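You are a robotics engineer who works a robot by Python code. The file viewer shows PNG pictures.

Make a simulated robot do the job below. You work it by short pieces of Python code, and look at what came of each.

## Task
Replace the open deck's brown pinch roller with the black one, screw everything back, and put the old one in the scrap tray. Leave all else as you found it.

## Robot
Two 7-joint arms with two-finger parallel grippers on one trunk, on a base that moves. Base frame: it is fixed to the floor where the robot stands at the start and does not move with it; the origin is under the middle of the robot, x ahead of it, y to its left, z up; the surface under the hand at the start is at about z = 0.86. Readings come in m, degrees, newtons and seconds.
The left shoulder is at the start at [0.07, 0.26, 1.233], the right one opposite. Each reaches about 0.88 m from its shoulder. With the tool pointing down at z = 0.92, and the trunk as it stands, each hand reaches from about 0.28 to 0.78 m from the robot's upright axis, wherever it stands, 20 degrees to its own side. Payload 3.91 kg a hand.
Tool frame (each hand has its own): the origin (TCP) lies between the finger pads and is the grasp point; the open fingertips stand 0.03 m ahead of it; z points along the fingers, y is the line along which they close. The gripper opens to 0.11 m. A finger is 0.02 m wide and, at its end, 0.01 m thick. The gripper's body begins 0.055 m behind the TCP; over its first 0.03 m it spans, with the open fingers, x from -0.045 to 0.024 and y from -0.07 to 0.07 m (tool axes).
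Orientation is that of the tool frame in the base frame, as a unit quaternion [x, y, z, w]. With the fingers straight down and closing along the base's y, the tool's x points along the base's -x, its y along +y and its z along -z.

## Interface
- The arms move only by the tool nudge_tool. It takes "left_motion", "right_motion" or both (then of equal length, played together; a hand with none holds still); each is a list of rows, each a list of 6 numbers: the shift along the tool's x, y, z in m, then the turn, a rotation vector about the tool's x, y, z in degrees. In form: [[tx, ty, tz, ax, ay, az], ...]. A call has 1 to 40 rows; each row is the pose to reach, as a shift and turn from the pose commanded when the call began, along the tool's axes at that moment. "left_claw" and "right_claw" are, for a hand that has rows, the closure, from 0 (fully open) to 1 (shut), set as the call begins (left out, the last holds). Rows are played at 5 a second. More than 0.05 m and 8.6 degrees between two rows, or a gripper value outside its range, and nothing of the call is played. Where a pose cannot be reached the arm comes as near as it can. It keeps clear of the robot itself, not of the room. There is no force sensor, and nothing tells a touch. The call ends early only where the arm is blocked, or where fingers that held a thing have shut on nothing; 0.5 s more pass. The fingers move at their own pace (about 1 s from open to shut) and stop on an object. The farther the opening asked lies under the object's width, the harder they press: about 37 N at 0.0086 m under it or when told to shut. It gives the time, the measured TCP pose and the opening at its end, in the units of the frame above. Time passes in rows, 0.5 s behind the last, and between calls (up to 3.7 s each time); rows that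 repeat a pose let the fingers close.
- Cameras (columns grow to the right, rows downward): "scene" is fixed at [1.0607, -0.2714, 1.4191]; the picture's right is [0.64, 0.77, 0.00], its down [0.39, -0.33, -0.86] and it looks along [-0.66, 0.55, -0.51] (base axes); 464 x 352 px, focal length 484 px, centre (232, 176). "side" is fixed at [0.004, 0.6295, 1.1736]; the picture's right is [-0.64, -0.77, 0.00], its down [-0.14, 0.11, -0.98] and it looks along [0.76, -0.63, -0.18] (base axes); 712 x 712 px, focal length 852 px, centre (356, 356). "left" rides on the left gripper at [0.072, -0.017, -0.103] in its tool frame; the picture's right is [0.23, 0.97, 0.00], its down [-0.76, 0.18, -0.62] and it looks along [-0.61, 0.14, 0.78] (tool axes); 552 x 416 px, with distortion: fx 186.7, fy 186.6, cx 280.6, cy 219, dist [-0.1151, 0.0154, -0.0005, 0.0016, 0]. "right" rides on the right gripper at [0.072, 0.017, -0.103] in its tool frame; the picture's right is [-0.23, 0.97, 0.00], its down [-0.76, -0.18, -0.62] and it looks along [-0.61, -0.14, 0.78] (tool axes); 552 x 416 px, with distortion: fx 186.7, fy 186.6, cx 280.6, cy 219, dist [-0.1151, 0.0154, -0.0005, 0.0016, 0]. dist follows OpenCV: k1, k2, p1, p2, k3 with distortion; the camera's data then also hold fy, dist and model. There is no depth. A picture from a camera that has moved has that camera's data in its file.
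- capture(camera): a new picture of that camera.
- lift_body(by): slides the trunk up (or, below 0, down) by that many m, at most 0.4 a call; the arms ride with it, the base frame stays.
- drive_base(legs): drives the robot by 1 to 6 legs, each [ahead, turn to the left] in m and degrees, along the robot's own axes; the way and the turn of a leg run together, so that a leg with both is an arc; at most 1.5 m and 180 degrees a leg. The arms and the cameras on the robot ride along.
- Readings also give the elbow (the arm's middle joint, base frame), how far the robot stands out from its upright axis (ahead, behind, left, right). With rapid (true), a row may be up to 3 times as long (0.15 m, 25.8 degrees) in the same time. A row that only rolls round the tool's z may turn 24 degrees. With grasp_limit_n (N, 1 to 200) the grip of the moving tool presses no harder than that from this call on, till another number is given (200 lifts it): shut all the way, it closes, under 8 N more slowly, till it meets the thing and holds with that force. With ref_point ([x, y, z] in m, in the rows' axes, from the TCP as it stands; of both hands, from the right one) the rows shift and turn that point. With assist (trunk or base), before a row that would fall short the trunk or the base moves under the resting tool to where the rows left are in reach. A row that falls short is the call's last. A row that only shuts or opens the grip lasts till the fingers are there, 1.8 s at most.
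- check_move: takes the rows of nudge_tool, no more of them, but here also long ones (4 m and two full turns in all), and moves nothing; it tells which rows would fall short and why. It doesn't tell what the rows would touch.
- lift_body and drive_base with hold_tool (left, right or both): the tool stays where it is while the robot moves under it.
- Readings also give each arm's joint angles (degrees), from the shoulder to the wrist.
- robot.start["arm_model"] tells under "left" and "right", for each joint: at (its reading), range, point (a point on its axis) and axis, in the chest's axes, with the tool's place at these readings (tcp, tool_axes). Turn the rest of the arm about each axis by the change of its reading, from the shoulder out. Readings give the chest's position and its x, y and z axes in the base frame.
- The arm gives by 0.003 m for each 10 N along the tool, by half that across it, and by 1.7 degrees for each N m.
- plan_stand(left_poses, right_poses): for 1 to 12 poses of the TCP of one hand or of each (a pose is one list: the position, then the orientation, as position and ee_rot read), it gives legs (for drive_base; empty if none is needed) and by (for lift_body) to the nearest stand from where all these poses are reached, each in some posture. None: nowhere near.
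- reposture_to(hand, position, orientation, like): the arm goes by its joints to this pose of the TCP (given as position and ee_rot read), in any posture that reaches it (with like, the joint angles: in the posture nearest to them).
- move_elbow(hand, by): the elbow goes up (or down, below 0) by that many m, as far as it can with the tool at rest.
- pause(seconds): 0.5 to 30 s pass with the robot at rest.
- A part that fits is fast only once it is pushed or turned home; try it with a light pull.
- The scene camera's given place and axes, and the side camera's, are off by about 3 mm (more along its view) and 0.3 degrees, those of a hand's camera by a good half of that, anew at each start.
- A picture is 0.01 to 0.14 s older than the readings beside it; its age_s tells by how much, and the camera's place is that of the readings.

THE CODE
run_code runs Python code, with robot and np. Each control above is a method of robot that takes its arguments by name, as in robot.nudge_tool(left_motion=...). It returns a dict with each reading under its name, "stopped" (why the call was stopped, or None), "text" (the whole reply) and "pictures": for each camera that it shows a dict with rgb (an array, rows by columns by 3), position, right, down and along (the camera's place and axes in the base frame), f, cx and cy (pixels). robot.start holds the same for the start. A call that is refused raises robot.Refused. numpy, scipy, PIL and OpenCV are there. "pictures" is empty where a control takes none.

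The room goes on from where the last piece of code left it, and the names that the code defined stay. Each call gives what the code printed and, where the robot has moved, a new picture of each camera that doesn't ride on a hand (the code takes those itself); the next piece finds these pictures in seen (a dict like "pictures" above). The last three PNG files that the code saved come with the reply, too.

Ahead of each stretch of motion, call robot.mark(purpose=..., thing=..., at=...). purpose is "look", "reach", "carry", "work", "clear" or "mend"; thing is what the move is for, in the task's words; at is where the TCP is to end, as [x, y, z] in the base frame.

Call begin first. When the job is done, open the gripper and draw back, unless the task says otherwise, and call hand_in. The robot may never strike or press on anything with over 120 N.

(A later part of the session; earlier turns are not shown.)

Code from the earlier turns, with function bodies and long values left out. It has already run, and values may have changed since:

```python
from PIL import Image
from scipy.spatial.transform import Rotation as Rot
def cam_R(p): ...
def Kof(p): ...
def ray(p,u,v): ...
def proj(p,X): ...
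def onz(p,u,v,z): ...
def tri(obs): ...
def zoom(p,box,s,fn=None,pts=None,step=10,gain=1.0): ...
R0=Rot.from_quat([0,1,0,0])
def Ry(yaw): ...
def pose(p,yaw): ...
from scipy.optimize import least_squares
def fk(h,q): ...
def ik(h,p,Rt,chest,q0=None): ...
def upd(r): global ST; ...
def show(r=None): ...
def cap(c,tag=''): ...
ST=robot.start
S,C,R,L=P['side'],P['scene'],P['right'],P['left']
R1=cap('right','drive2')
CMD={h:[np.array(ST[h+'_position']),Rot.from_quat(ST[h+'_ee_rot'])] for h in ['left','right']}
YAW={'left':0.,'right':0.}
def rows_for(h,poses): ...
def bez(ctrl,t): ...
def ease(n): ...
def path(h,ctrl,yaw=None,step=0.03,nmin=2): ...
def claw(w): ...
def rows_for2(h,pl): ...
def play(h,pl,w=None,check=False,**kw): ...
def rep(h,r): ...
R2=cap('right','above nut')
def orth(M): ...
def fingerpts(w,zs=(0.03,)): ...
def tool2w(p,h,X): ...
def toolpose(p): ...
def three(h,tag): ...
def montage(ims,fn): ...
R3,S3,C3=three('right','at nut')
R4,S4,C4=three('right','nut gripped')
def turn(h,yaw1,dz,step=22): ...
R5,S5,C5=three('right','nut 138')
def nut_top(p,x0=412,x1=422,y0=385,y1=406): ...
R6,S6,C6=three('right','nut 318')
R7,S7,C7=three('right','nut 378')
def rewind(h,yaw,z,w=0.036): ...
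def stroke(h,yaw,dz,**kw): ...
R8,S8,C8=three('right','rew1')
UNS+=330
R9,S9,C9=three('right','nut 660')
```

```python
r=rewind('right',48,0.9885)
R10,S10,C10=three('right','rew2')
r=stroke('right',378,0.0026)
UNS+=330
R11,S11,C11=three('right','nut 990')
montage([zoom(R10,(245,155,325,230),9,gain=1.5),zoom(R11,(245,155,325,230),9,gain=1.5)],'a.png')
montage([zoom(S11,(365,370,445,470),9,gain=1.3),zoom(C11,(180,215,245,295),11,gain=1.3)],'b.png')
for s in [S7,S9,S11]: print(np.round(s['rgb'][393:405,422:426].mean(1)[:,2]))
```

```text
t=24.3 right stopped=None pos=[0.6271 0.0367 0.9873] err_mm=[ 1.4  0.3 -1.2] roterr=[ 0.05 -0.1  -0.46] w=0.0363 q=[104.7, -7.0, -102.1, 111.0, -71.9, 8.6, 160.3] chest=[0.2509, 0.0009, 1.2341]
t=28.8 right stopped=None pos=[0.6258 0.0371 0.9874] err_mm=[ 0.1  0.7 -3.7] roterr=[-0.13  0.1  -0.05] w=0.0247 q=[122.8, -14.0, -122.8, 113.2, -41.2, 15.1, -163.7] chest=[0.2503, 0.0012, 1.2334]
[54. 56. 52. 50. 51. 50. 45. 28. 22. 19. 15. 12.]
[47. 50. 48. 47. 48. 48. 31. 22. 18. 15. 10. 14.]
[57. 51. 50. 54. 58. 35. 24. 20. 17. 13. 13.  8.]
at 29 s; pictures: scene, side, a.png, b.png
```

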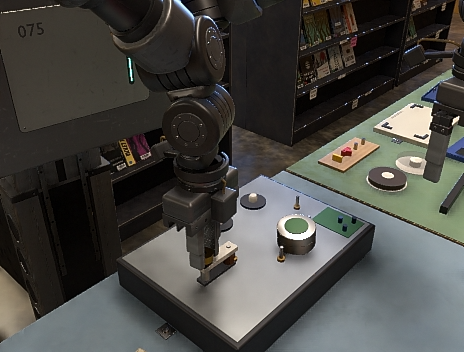

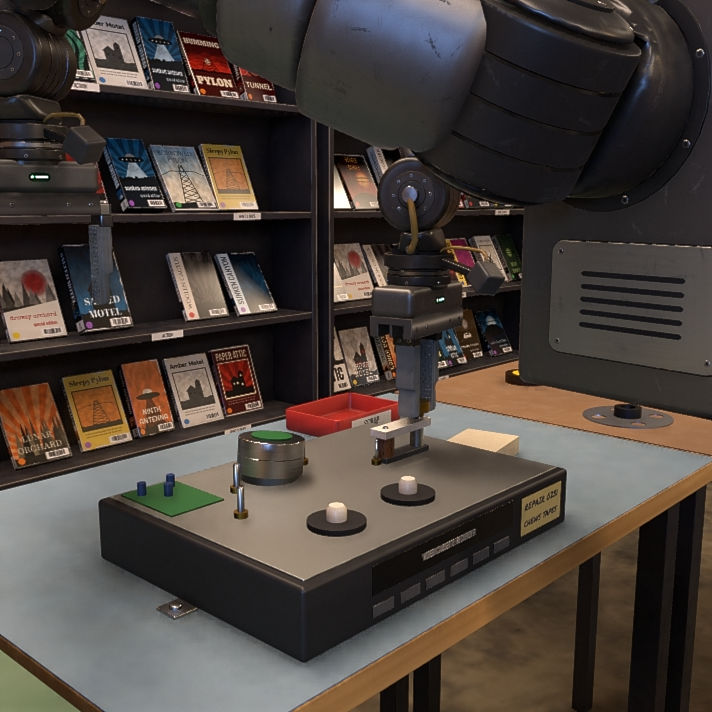

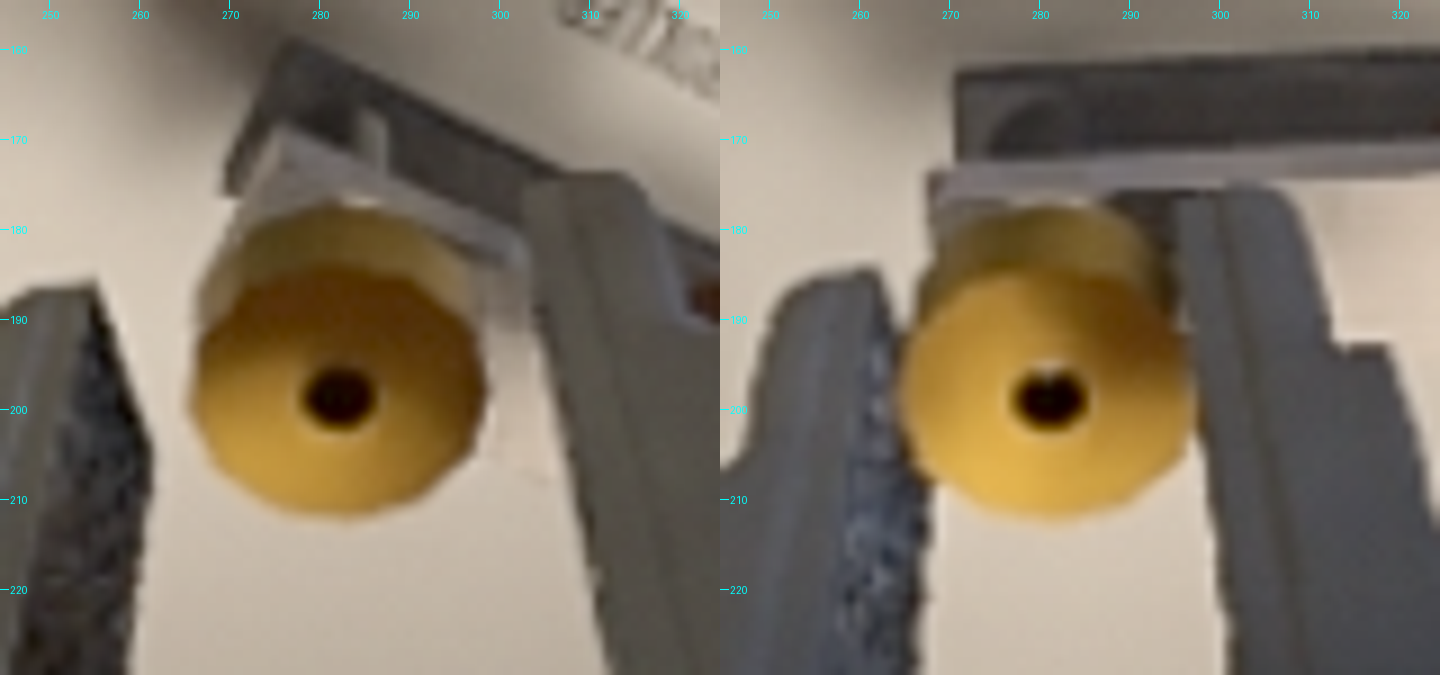

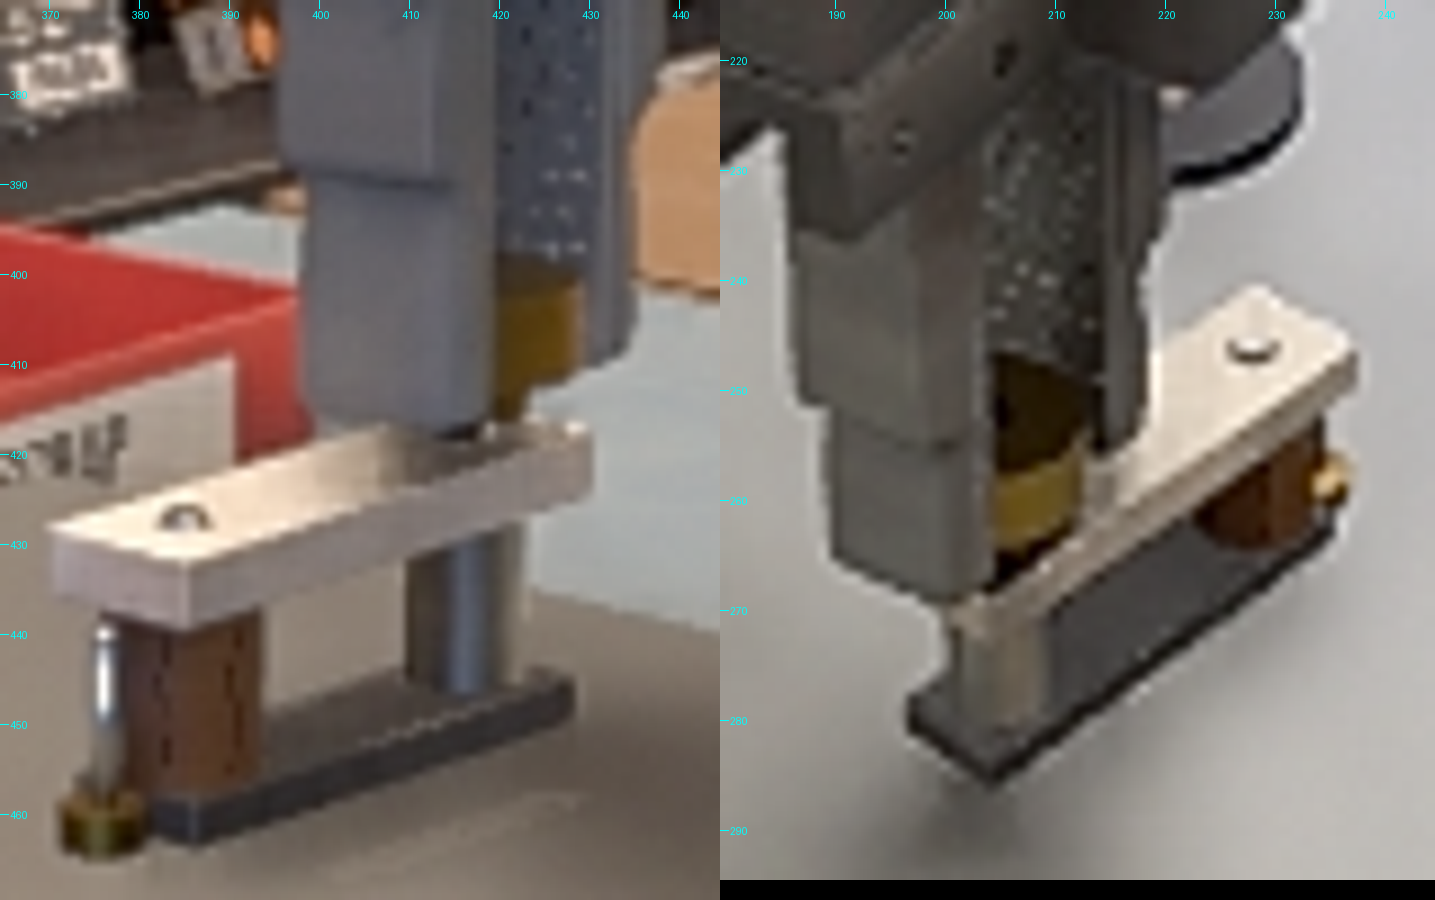

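```python
r=rewind('right',48,0.9893)
R12,S12,C12=three('right','rew3')
r=stroke('right',378,0.0026)
UNS+=330
R13,S13,C13=three('right','nut 1320')
montage([zoom(R12,(245,155,325,230),9,gain=1.5),zoom(R13,(245,155,325,230),9,gain=1.5)],'a.png')
montage([zoom(S13,(365,370,445,470),9,gain=1.3),zoom(C13,(180,215,245,295),11,gain=1.3)],'b.png')
for s in [S7,S9,S11,S13]: print(np.round(s['rgb'][390:405,422:426].mean(1)[:,2]))
```

```text
t=32.5 right stopped=None pos=[0.6257 0.0361 0.9886] err_mm=[ 0.  -0.3 -0.7] roterr=[-0.22 -0.35 -0.35] w=0.0353 q=[105.2, -7.3, -102.5, 111.2, -71.4, 8.7, 160.5] chest=[0.25, 0.0002, 1.2331]
t=36.7 right stopped=None pos=[0.6251 0.0367 0.9895] err_mm=[-0.6  0.3 -2.4] roterr=[-0.1  -0.13 -0.17] w=0.0246 q=[121.7, -13.2, -121.2, 113.2, -43.6, 14.8, -164.1] chest=[0.2503, 0.0006, 1.2331]
[53. 54. 52. 54. 56. 52. 50. 51. 50. 45. 28. 22. 19. 15. 12.]
[49. 50. 49. 47. 50. 48. 47. 48. 48. 31. 22. 18. 15. 10. 14.]
[53. 50. 52. 57. 51. 50. 54. 58. 35. 24. 20. 17. 13. 13.  8.]
[52. 54. 51. 52. 51. 49. 39. 34. 29. 27. 24. 18. 15.  9.  5.]
at 37 s; pictures: scene, side, a.png, b.png
```

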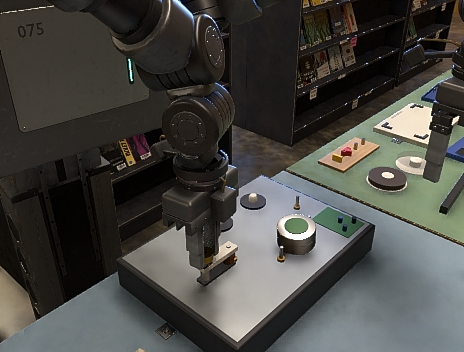

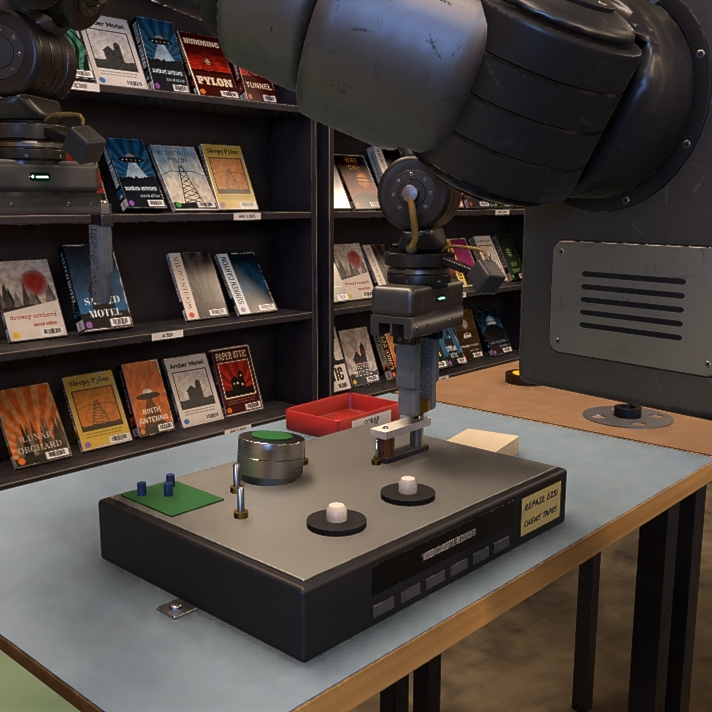

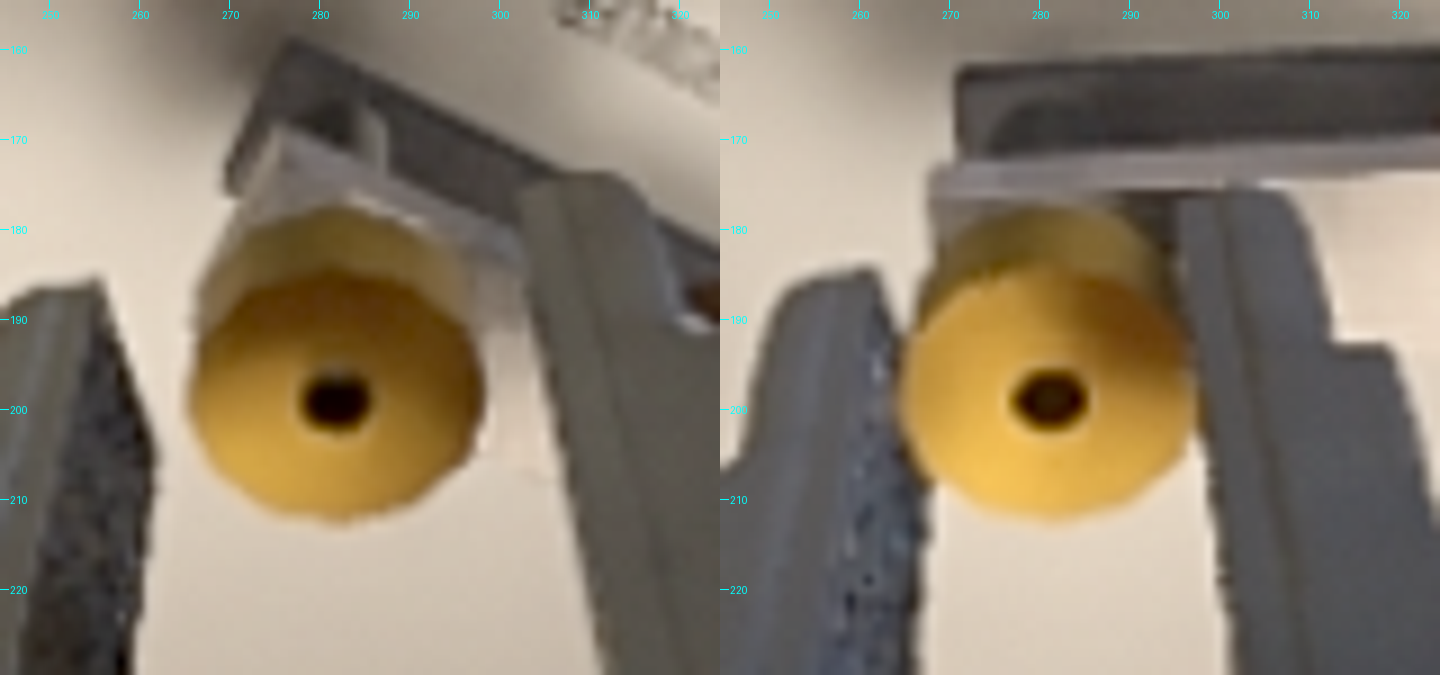

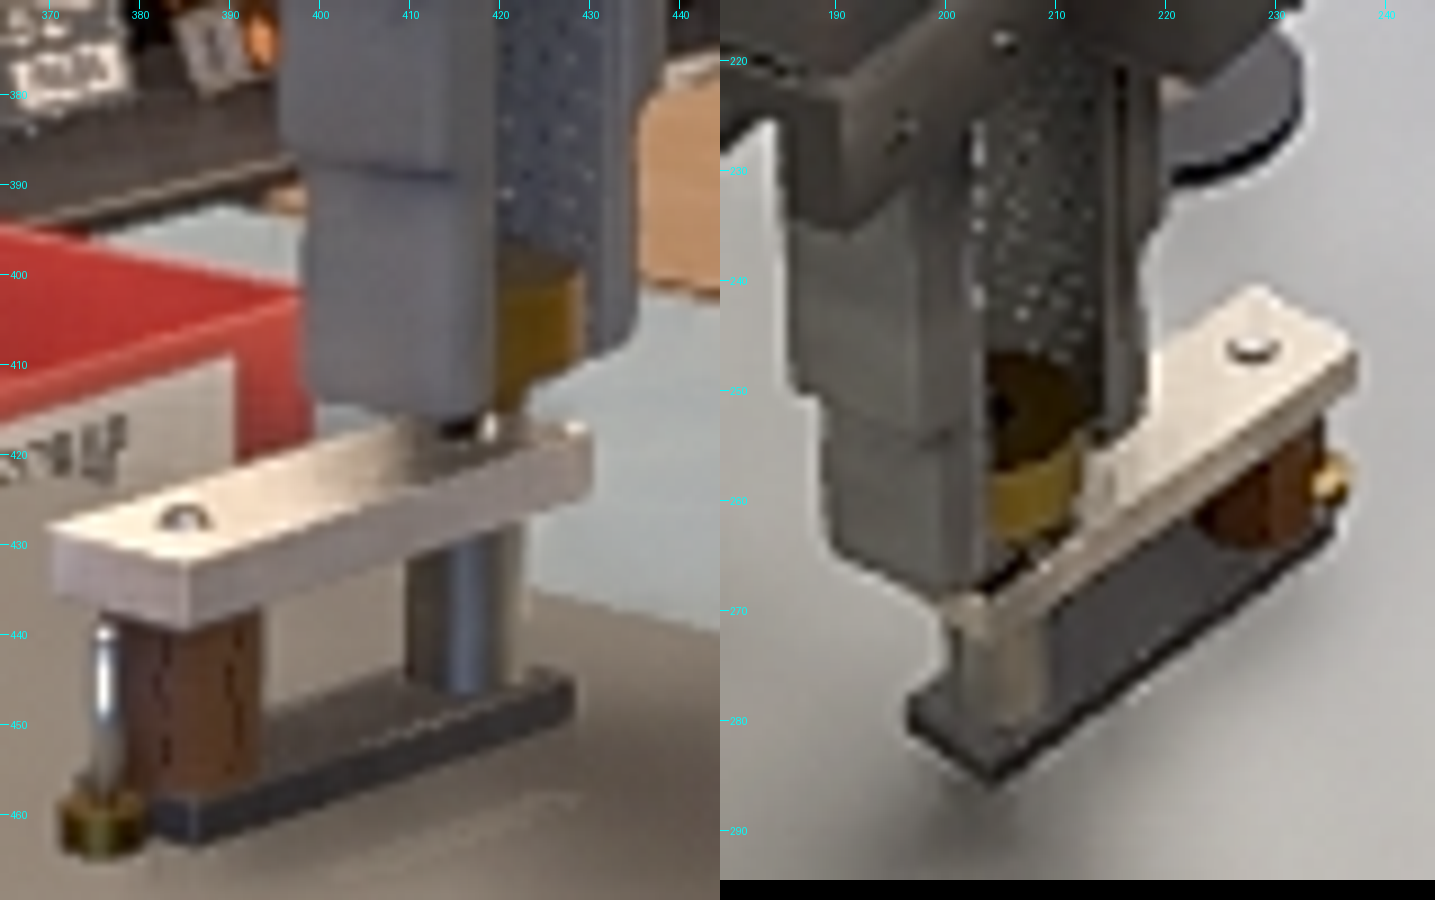

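```python
from scipy import ndimage as ndi
def shift(pa,pb,box,mask=None,init=(0,0),sig=0.7):
    x0,y0,x1,y1=box
    A=ndi.gaussian_filter(pa['rgb'].astype(float),(sig,sig,0));B=ndi.gaussian_filter(pb['rgb'].astype(float),(sig,sig,0))
    Bs=[ndi.spline_filter(B[...,c]) for c in range(3)]
    yy,xx=np.mgrid[y0:y1,x0:x1]
    if mask is not None: yy,xx=yy[mask],xx[mask]
    yy=yy.ravel();xx=xx.ravel();a=A[yy,xx]
    def f(s):
        b=np.stack([ndi.map_coordinates(Bs[c],[yy+s[1],xx+s[0]],prefilter=False) for c in range(3)],1)
        return (b*s[2]+s[3]-a).ravel()
    s=least_squares(f,[init[0]+.01,init[1]+.01,1,0.1],loss='soft_l1',f_scale=4,diff_step=None)
    return np.round(s.x[:2],2),round(float(np.sqrt(np.mean(s.fun**2))),1)
for a,b in [(S7,S9),(S9,S11),(S11,S13),(S3,S8),(S8,S10),(S10,S12),(S3,S4)]:
    print(a['tag'],b['tag'],shift(a,b,(398,300,442,335)),shift(a,b,(402,350,425,395)),shift(a,b,(420,398,429,411)))
```

```text
nut 378 nut 660 (array([ 0.11, -0.03]), 2.4) (array([ 0.66, -0.11]), 2.0) (array([ 0.28, -0.8 ]), 1.8)
nut 660 nut 990 (array([-0.25, -1.19]), 3.1) (array([-0.68, -1.15]), 2.8) (array([-0.14, -0.47]), 4.3)
nut 990 nut 1320 (array([ 0.47, -1.28]), 5.1) (array([ 0.3 , -1.26]), 2.6) (array([ 0.25, -1.09]), 2.7)
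at nut rew1 (array([ 0.01, -0.61]), 3.5) (array([-0.04, -0.05]), 2.1) (array([-0.17,  0.19]), 2.4)
rew1 rew2 (array([ 0.22, -1.03]), 3.2) (array([ 0.04, -0.02]), 3.5) (array([ 0.17, -0.59]), 3.0)
rew2 rew3 (array([ 0.6 , -1.04]), 3.4) (array([ 0.08, -0.04]), 4.3) (array([ 0.11, -1.15]), 2.3)
at nut nut gripped (array([ 0.71, -0.01]), 2.7) (array([ 0.  , -0.03]), 3.2) (array([-0.4 , -0.04]), 1.9)
at 37 s; pictures: none, as the robot has not moved
```

```python
r=rewind('right',48,0.9902)
R14,S14,C14=three('right','rew4')
r=stroke('right',318,0.0035)
UNS+=270
R15,S15,C15=three('right','nut 1590')
montage([zoom(R14,(245,155,325,230),9,gain=1.5),zoom(R15,(245,155,325,230),9,gain=1.5)],'a.png')
montage([zoom(S15,(365,370,445,470),9,gain=1.3),zoom(C15,(180,215,245,295),11,gain=1.3)],'b.png')
print(shift(S6,S15,(406,402,428,415),init=(0,-4)),shift(S6,S15,(370,300,470,335),init=(0,-4)))
```

```text
t=40.4 right stopped=None pos=[0.6259 0.0355 0.9903] err_mm=[ 0.2 -0.9  0.1] roterr=[ 0.   0.  -0.2] w=0.0358 q=[106.0, -7.2, -103.1, 111.1, -70.2, 9.5, 160.4] chest=[0.2504, 0.0001, 1.2333]
t=44.4 right stopped=None pos=[0.6253 0.0361 0.9926] err_mm=[-0.4 -0.3 -1.1] roterr=[ 0.13 -0.3  -0.09] w=0.0233 q=[121.4, -12.6, -120.0, 113.5, -45.1, 14.6, -104.3] chest=[0.2499, 0.0007, 1.2333]
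(array([ 1.01, -6.41]), 5.1) (array([ 1.38, -6.04]), 3.6)
at 44 s; pictures: scene, side, a.png, b.png
```

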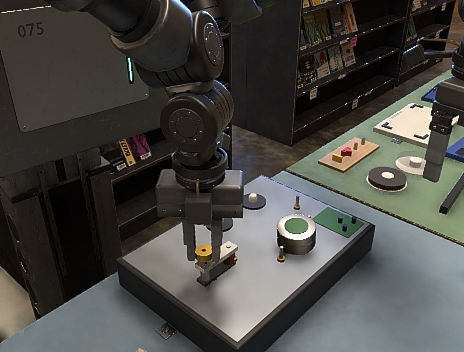

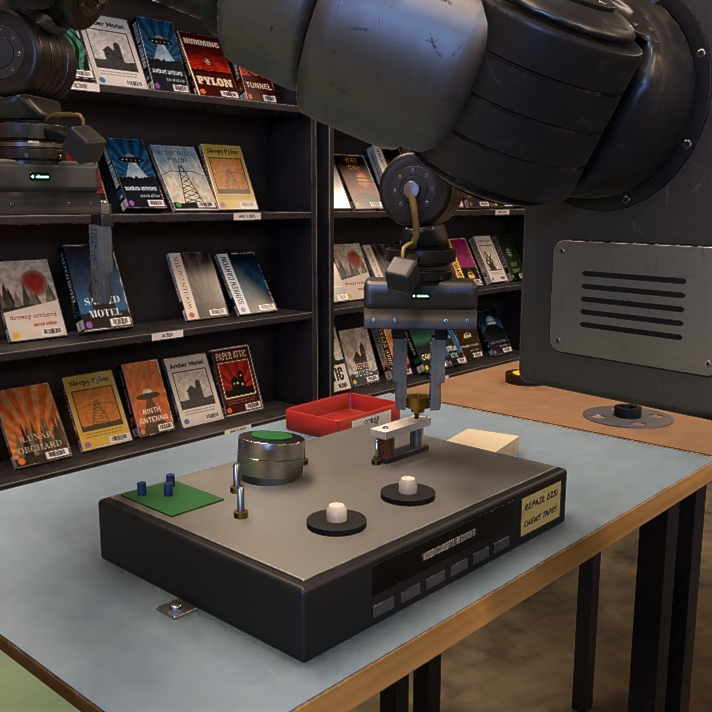

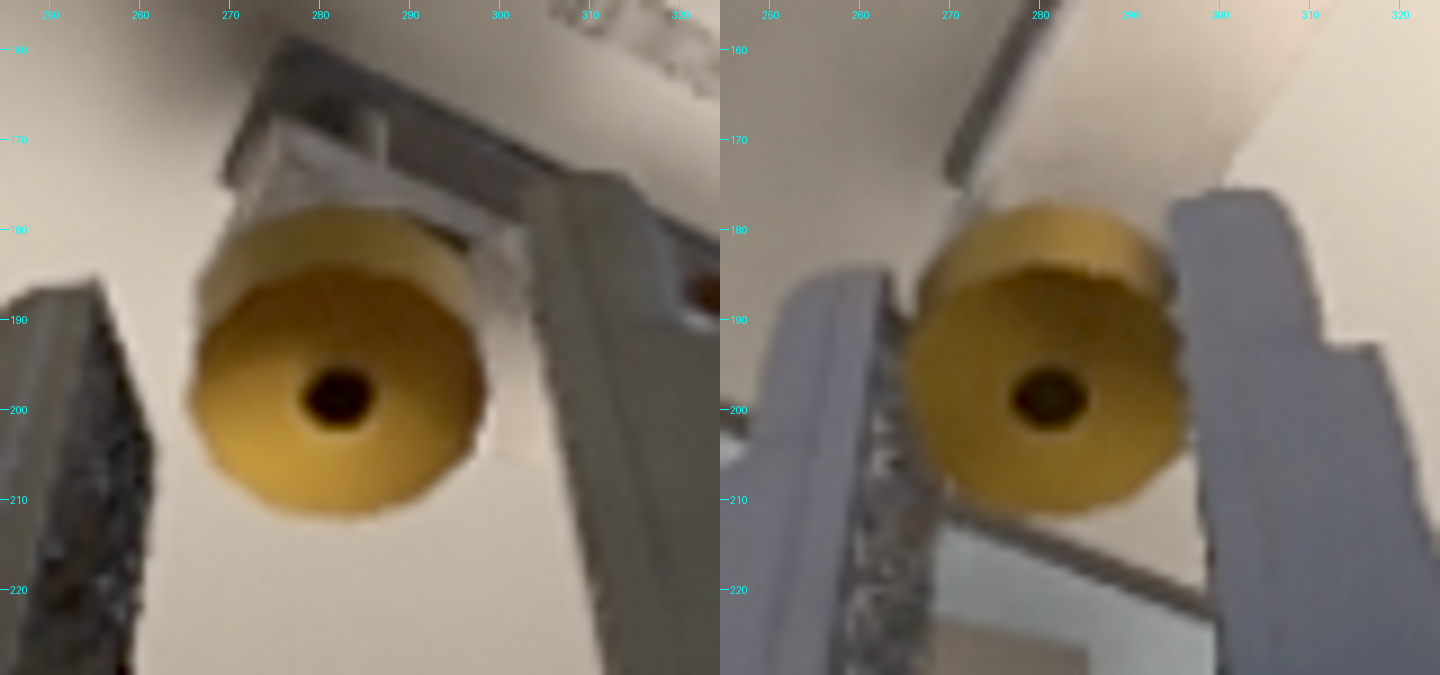

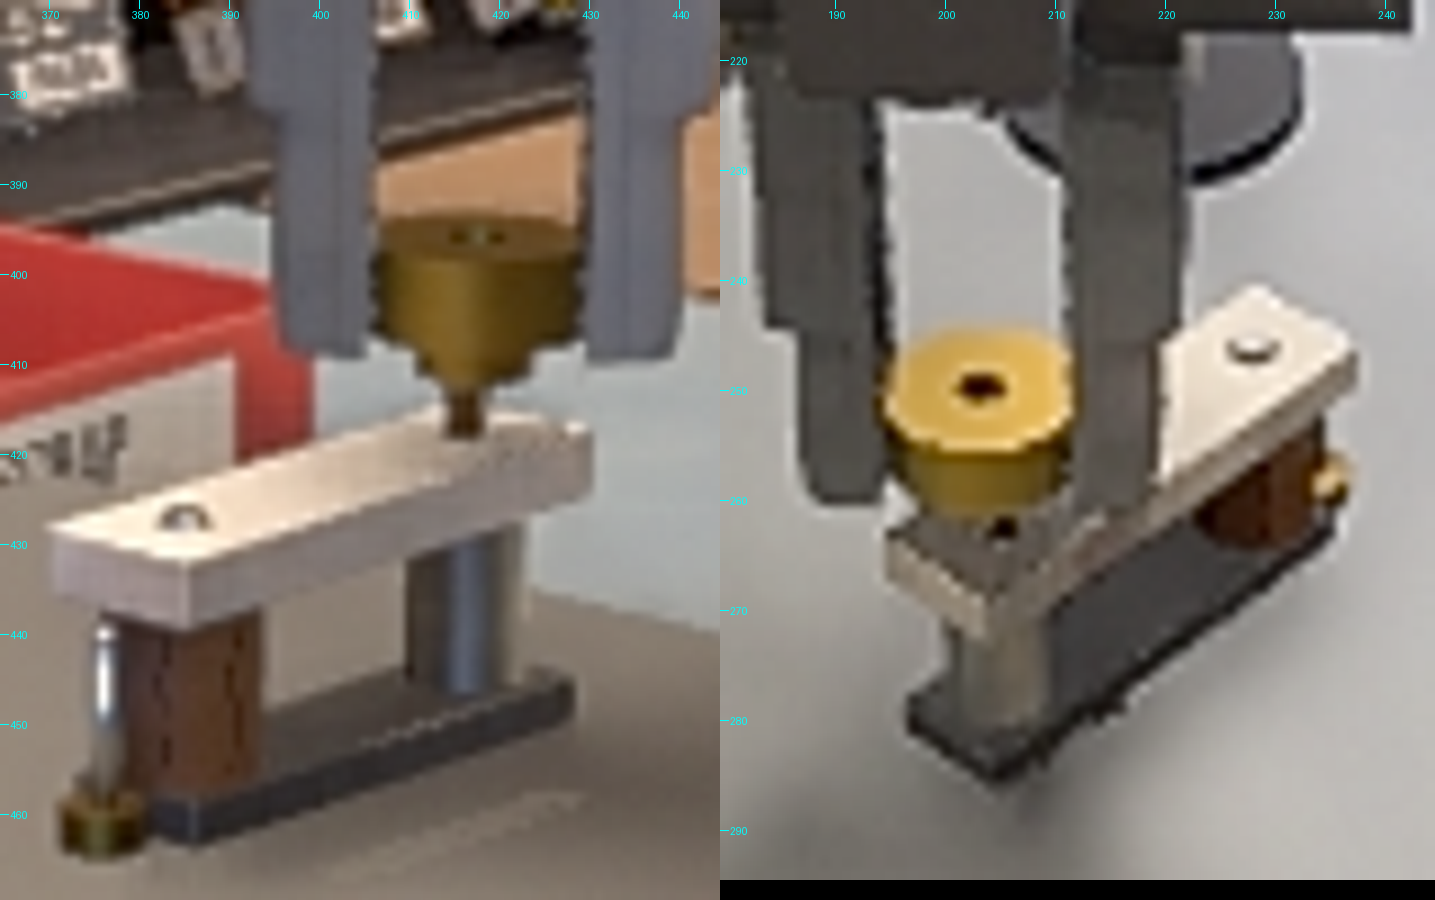

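```python
robot.mark(purpose='carry',thing='thumb nut',at=[0.716,-0.158,0.913])
r=play('right',[([0.6262,0.0370,z],318) for z in (0.996,1.000,1.004)])
R16,S16,C16=three('right','nut lifted')
montage([zoom(S16,(365,370,445,470),9,gain=1.3),zoom(C16,(180,215,245,295),11,gain=1.3)],'b.png')
zoom(S16,(440,415,530,465),14,'a.png')
zoom(R2,(95,75,205,165),10,'c.png')
```

```text
t=45.5 right stopped=None pos=[0.6266 0.0372 1.0036] err_mm=[ 0.4  0.2 -0.4] roterr=[ 0.02 -0.26 -0.2 ] w=0.0233 q=[122.5, -12.1, -119.1, 113.5, -45.4, 16.0, -104.1] chest=[0.25, 0.0005, 1.2333]
at 46 s; pictures: scene, side, b.png, a.png, c.png
```

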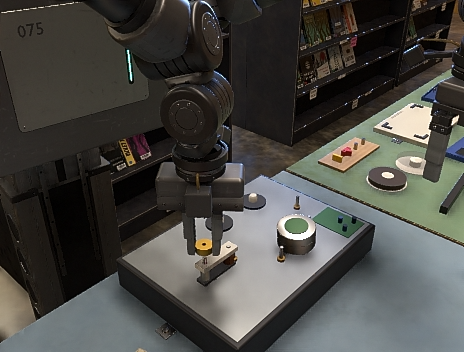

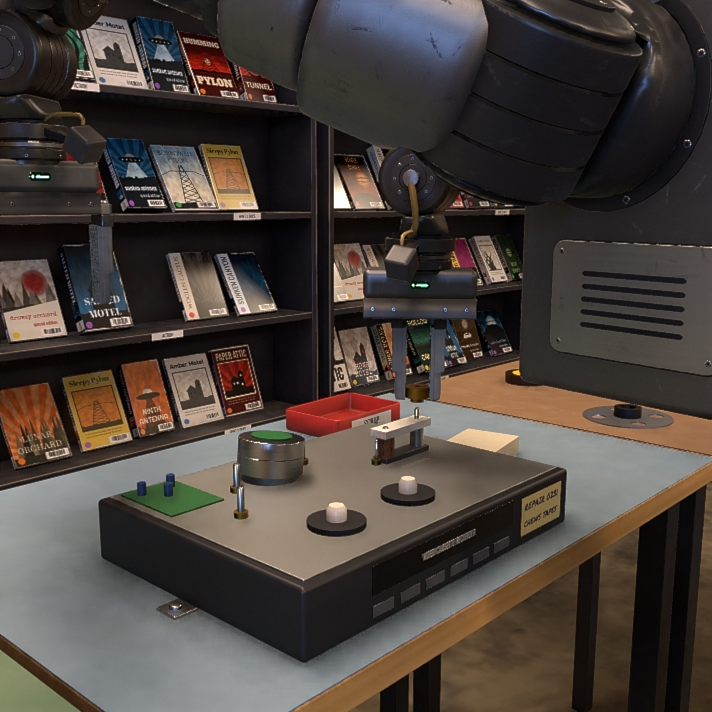

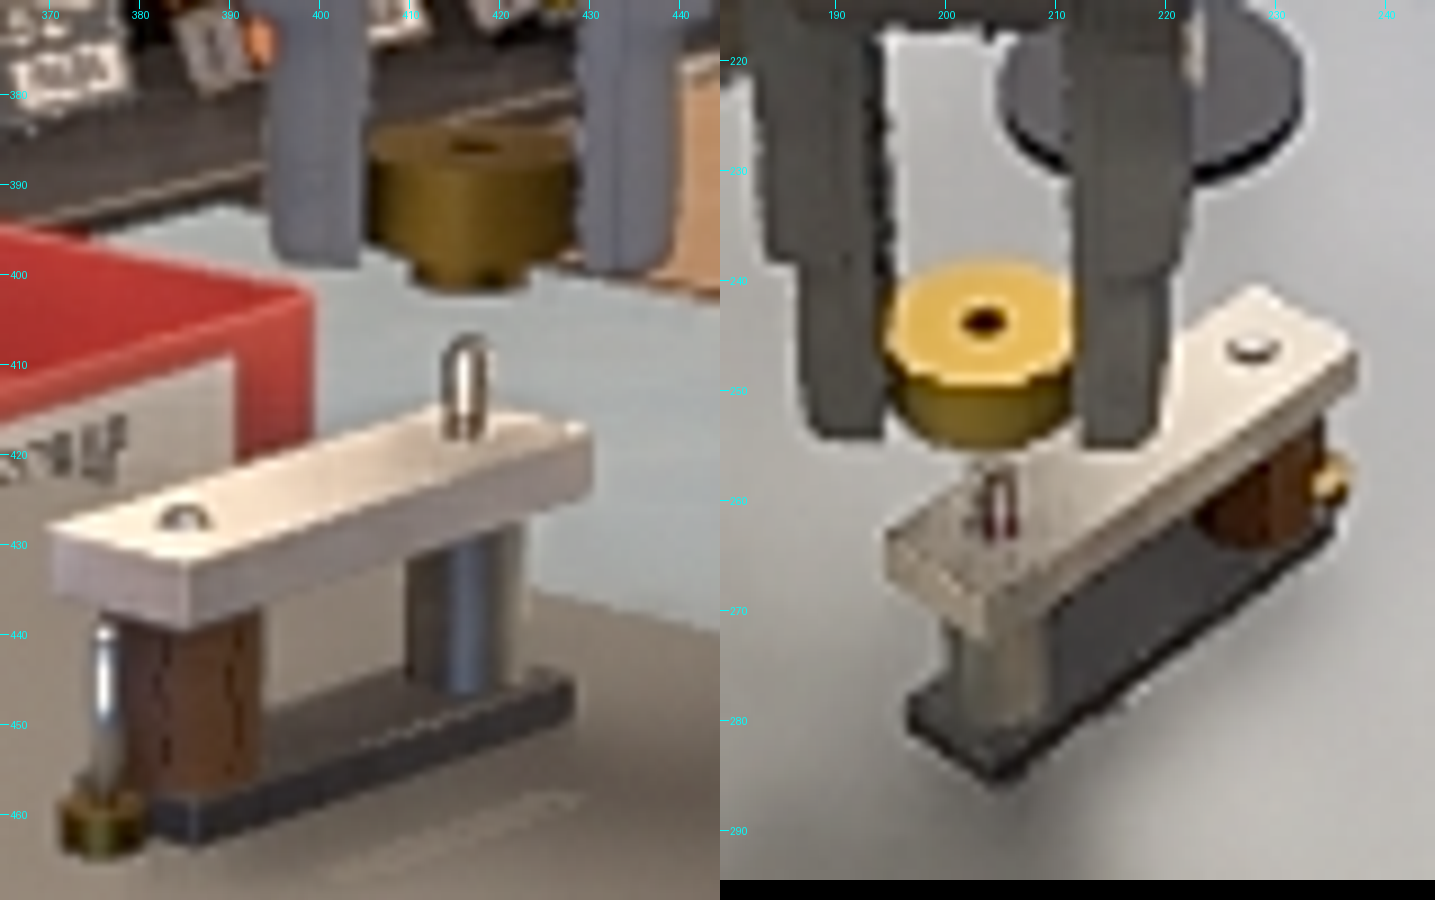

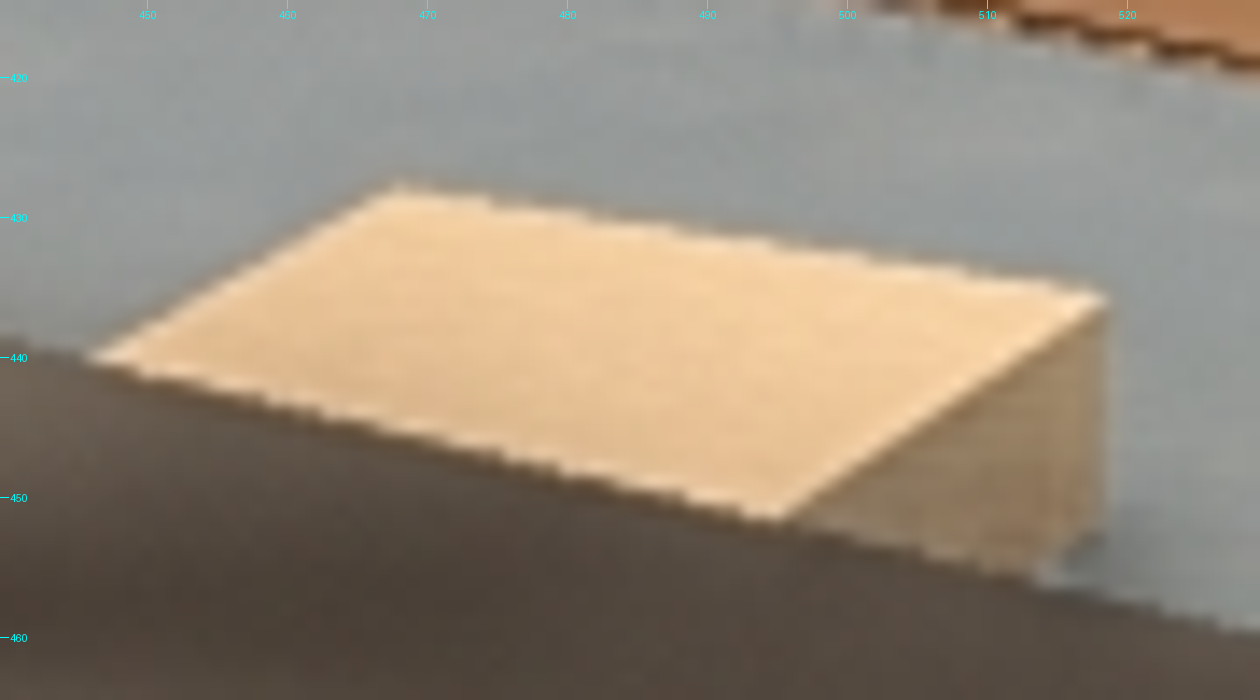

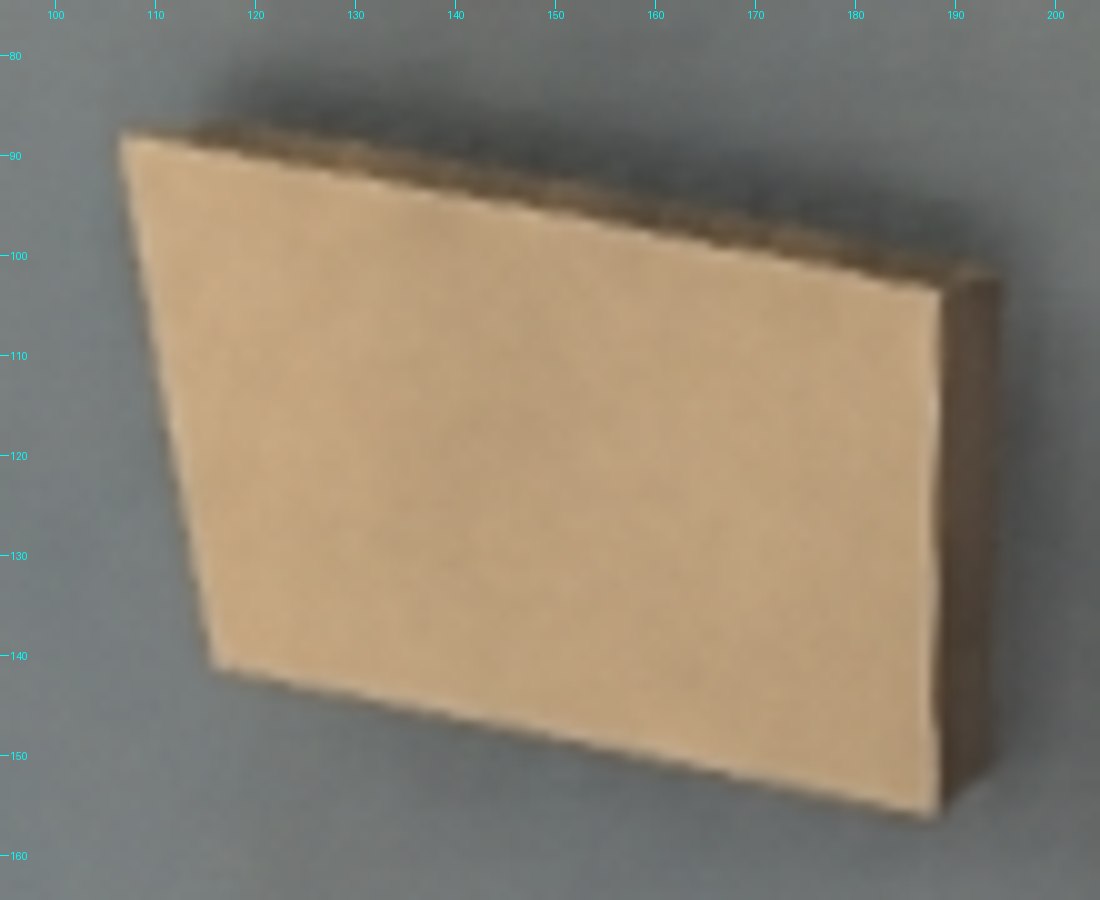

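```python
print(tri([(S,467.5,427.7),(R,267.7,202),(R1,231.6,90.2),(R2,115.5,141.2)]))
print(tri([(S,519,435.4),(R,250.5,181),(R1,206,54),(R2,106.1,87.5)]))
print(tri([(S,467.5,427.7),(R2,115.5,141.2)]))
print(tri([(S,519,435.4),(R2,106.1,87.5)]))
print(tri([(R,291,156),(R1,258.8,7.5),(R2,188.5,103.5)]))
print(tri([(R,306,180),(R1,282.8,50.2),(R2,188.2,156.3)]))
# side-camera height of nut bottom now
def zside(xy,v,p=None):
    p=p or S
    zs=np.linspace(0.84,1.1,261);uv=proj(p,[[xy[0],xy[1],z] for z in zs]);return float(np.interp(-v,-uv[:,1],zs))
ax=(0.6262,0.0370)
print('nut neck bottom',zside(ax,400.7),'nut top',zside(ax,385.8),'stud top',zside(ax,407),'plate top',zside(ax,417.7),'nut top0',zside(ax,402.6))
print('pad',zside((0.6797,-0.1924),435.4),zside((0.7449,-0.1685),427.7),'table',zside((0.6797,-0.1924),452.8))
Image.fromarray(R16['rgb']).resize((1104,832),Image.LANCZOS).save('r.png')
```

```text
(array([ 0.7448, -0.1678,  0.8808]), [array([-0.76,  0.6 ]), array([0.35, 0.2 ]), array([ 0.11, -0.29]), array([-1.44, -1.  ])])
(array([ 0.679 , -0.1914,  0.8803]), [array([-1.22,  0.73]), array([0.3, 0.1]), array([ 0.12, -0.24]), array([-2.01, -1.69])])
(array([ 0.7425, -0.1649,  0.8828]), [array([-0.99, -0.17]), array([-0.38, -0.92])])
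(array([ 0.6776, -0.189 ,  0.8818]), [array([-1.57,  0.13]), array([-0.96, -1.69])])
(array([ 0.6428, -0.0877,  0.8784]), [array([0.43, 0.02]), array([0.53, 0.5 ]), array([-0.89, -1.39])])
(array([ 0.7084, -0.0645,  0.8772]), [array([0.61, 0.36]), array([0.36, 0.3 ]), array([-0.64, -1.63])])
nut neck bottom 0.9704151170149943 nut top 0.9861509859270194 stud top 0.9637311931582974 plate top 0.9523372537567387 nut top0 0.9684012455589758
pad 0.8809221956138009 0.8814814541563188 table 0.8580344636172457
at 46 s; pictures: r.png
```

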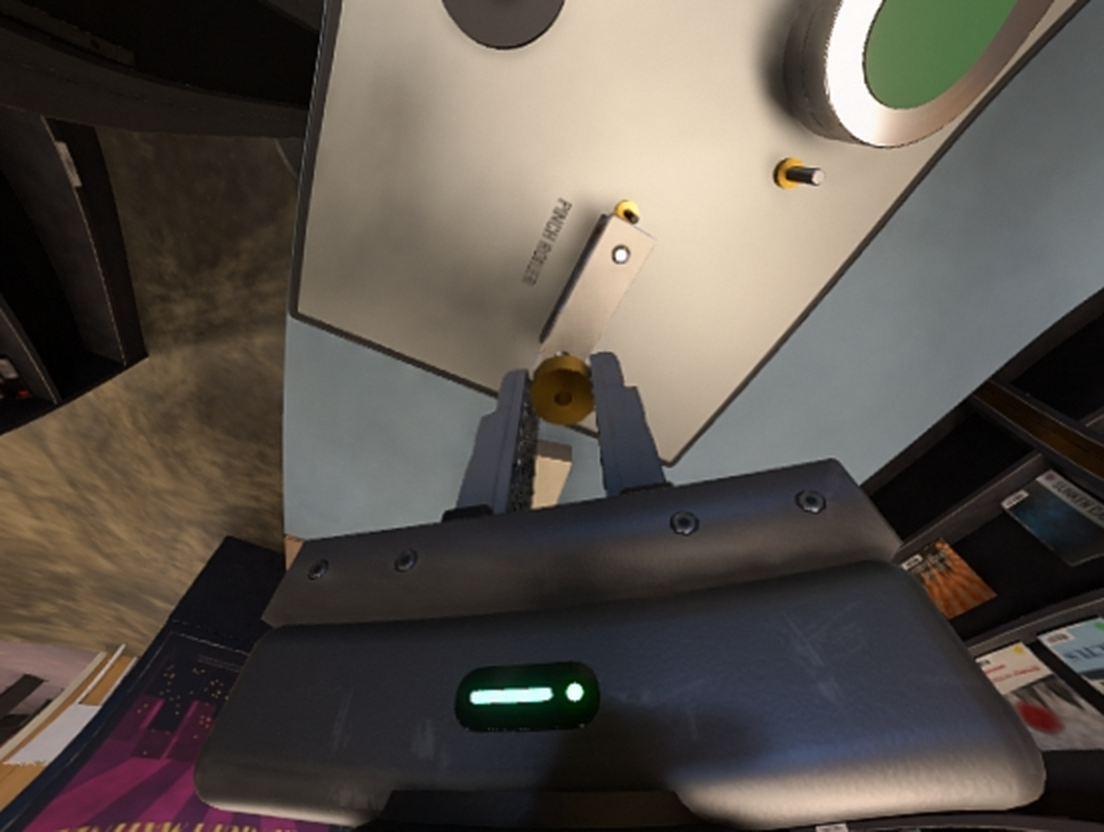

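```python
NP=np.array([0.714,-0.159])
robot.mark(purpose='carry',thing='thumb nut',at=[0.714,-0.159,0.914])
pl=path('right',[[0.632,0.02,1.03],[NP[0],NP[1],1.03],[NP[0],NP[1],0.96],[NP[0],NP[1],0.920]],step=0.03)
r=play('right',pl)
R17,S17,C17=three('right','nut over pad')
zoom(S17,(440,395,530,465),12,'a.png')
zoom(R17,(200,100,380,260),6,'b.png')
```

```text
t=48.7 right stopped=None pos=[ 0.7144 -0.1593  0.9211] err_mm=[ 0.4 -0.3  1.1] roterr=[ 0.02 -0.26 -0.2 ] w=0.0233 q=[106.6, 17.3, -127.4, 113.6, -54.4, 2.3, -136.0] chest=[0.25, 0.0002, 1.2335]
at 49 s; pictures: scene, side, a.png, b.png
```

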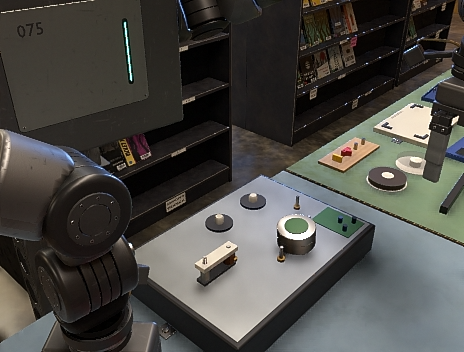

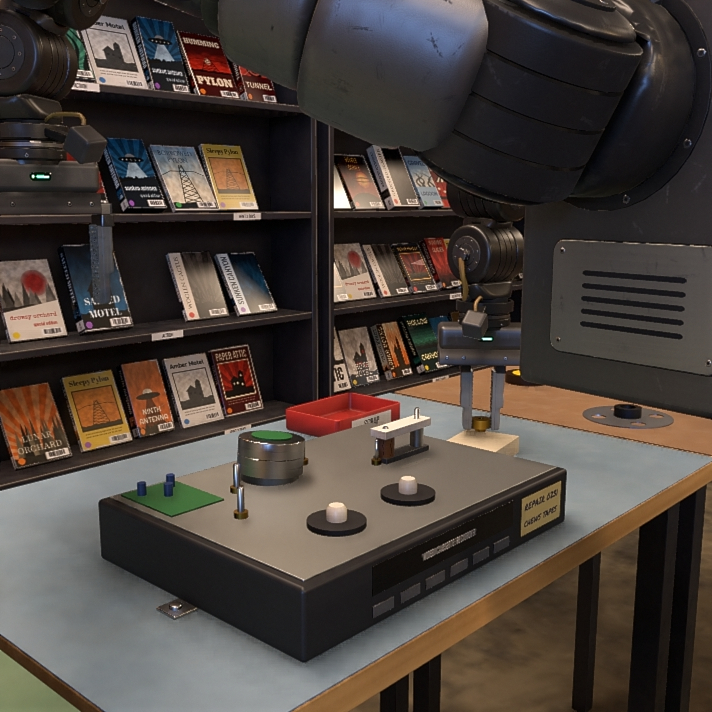

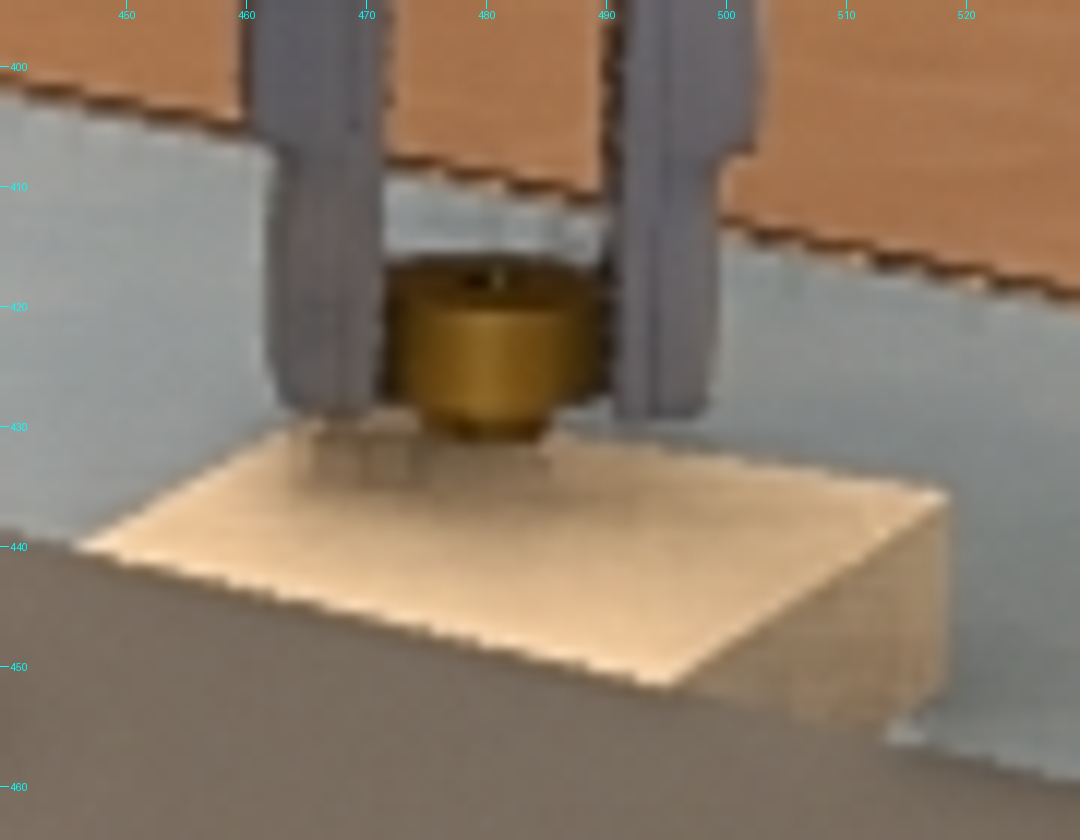

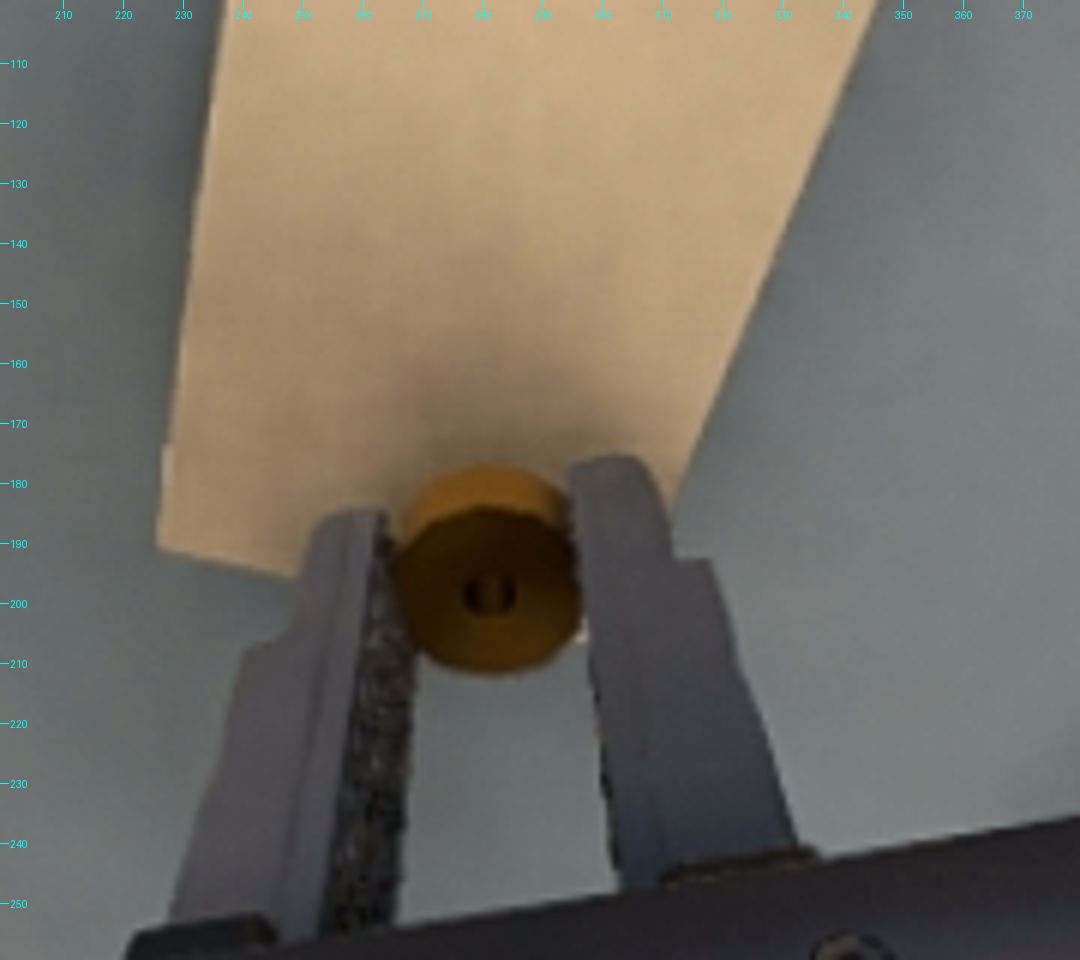

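```python
print('neck bottom z',zside(NP,430.3),'top',zside(NP,417.7),proj(S,[NP[0],NP[1],0.902]))
r=play('right',[([NP[0],NP[1],z],318) for z in (0.9165,0.9137)])
R18,S18,C18=three('right','nut on pad')
print(shift(S17,S18,(472,419,489,429),init=(0,4)),shift(S17,S18,(445,325,515,362),init=(0,4)), proj(S,[[NP[0],NP[1],0.9],[NP[0],NP[1],0.9-0.0063]]))
zoom(S18,(440,395,530,465),12,'a.png')
zoom(R18,(200,100,380,260),6,'b.png')
```

```text
neck bottom z 0.8861586592477767 top 0.9026707798277681 [[480.1508 418.2132]]
t=49.3 right stopped=None pos=[ 0.7142 -0.16    0.9166] err_mm=[ 0.2 -1.   2.9] roterr=[ 0.02 -0.26 -0.2 ] w=0.0233 q=[106.0, 17.3, -127.6, 113.3, -54.3, 1.8, -136.3] chest=[0.2498, 0.0006, 1.2337]
(array([0.44, 3.41]), 2.9) (array([0.51, 3.92]), 5.1) [[480.1096 419.7427]
 [479.98   424.554 ]]
at 49 s; pictures: scene, side, a.png, b.png
```

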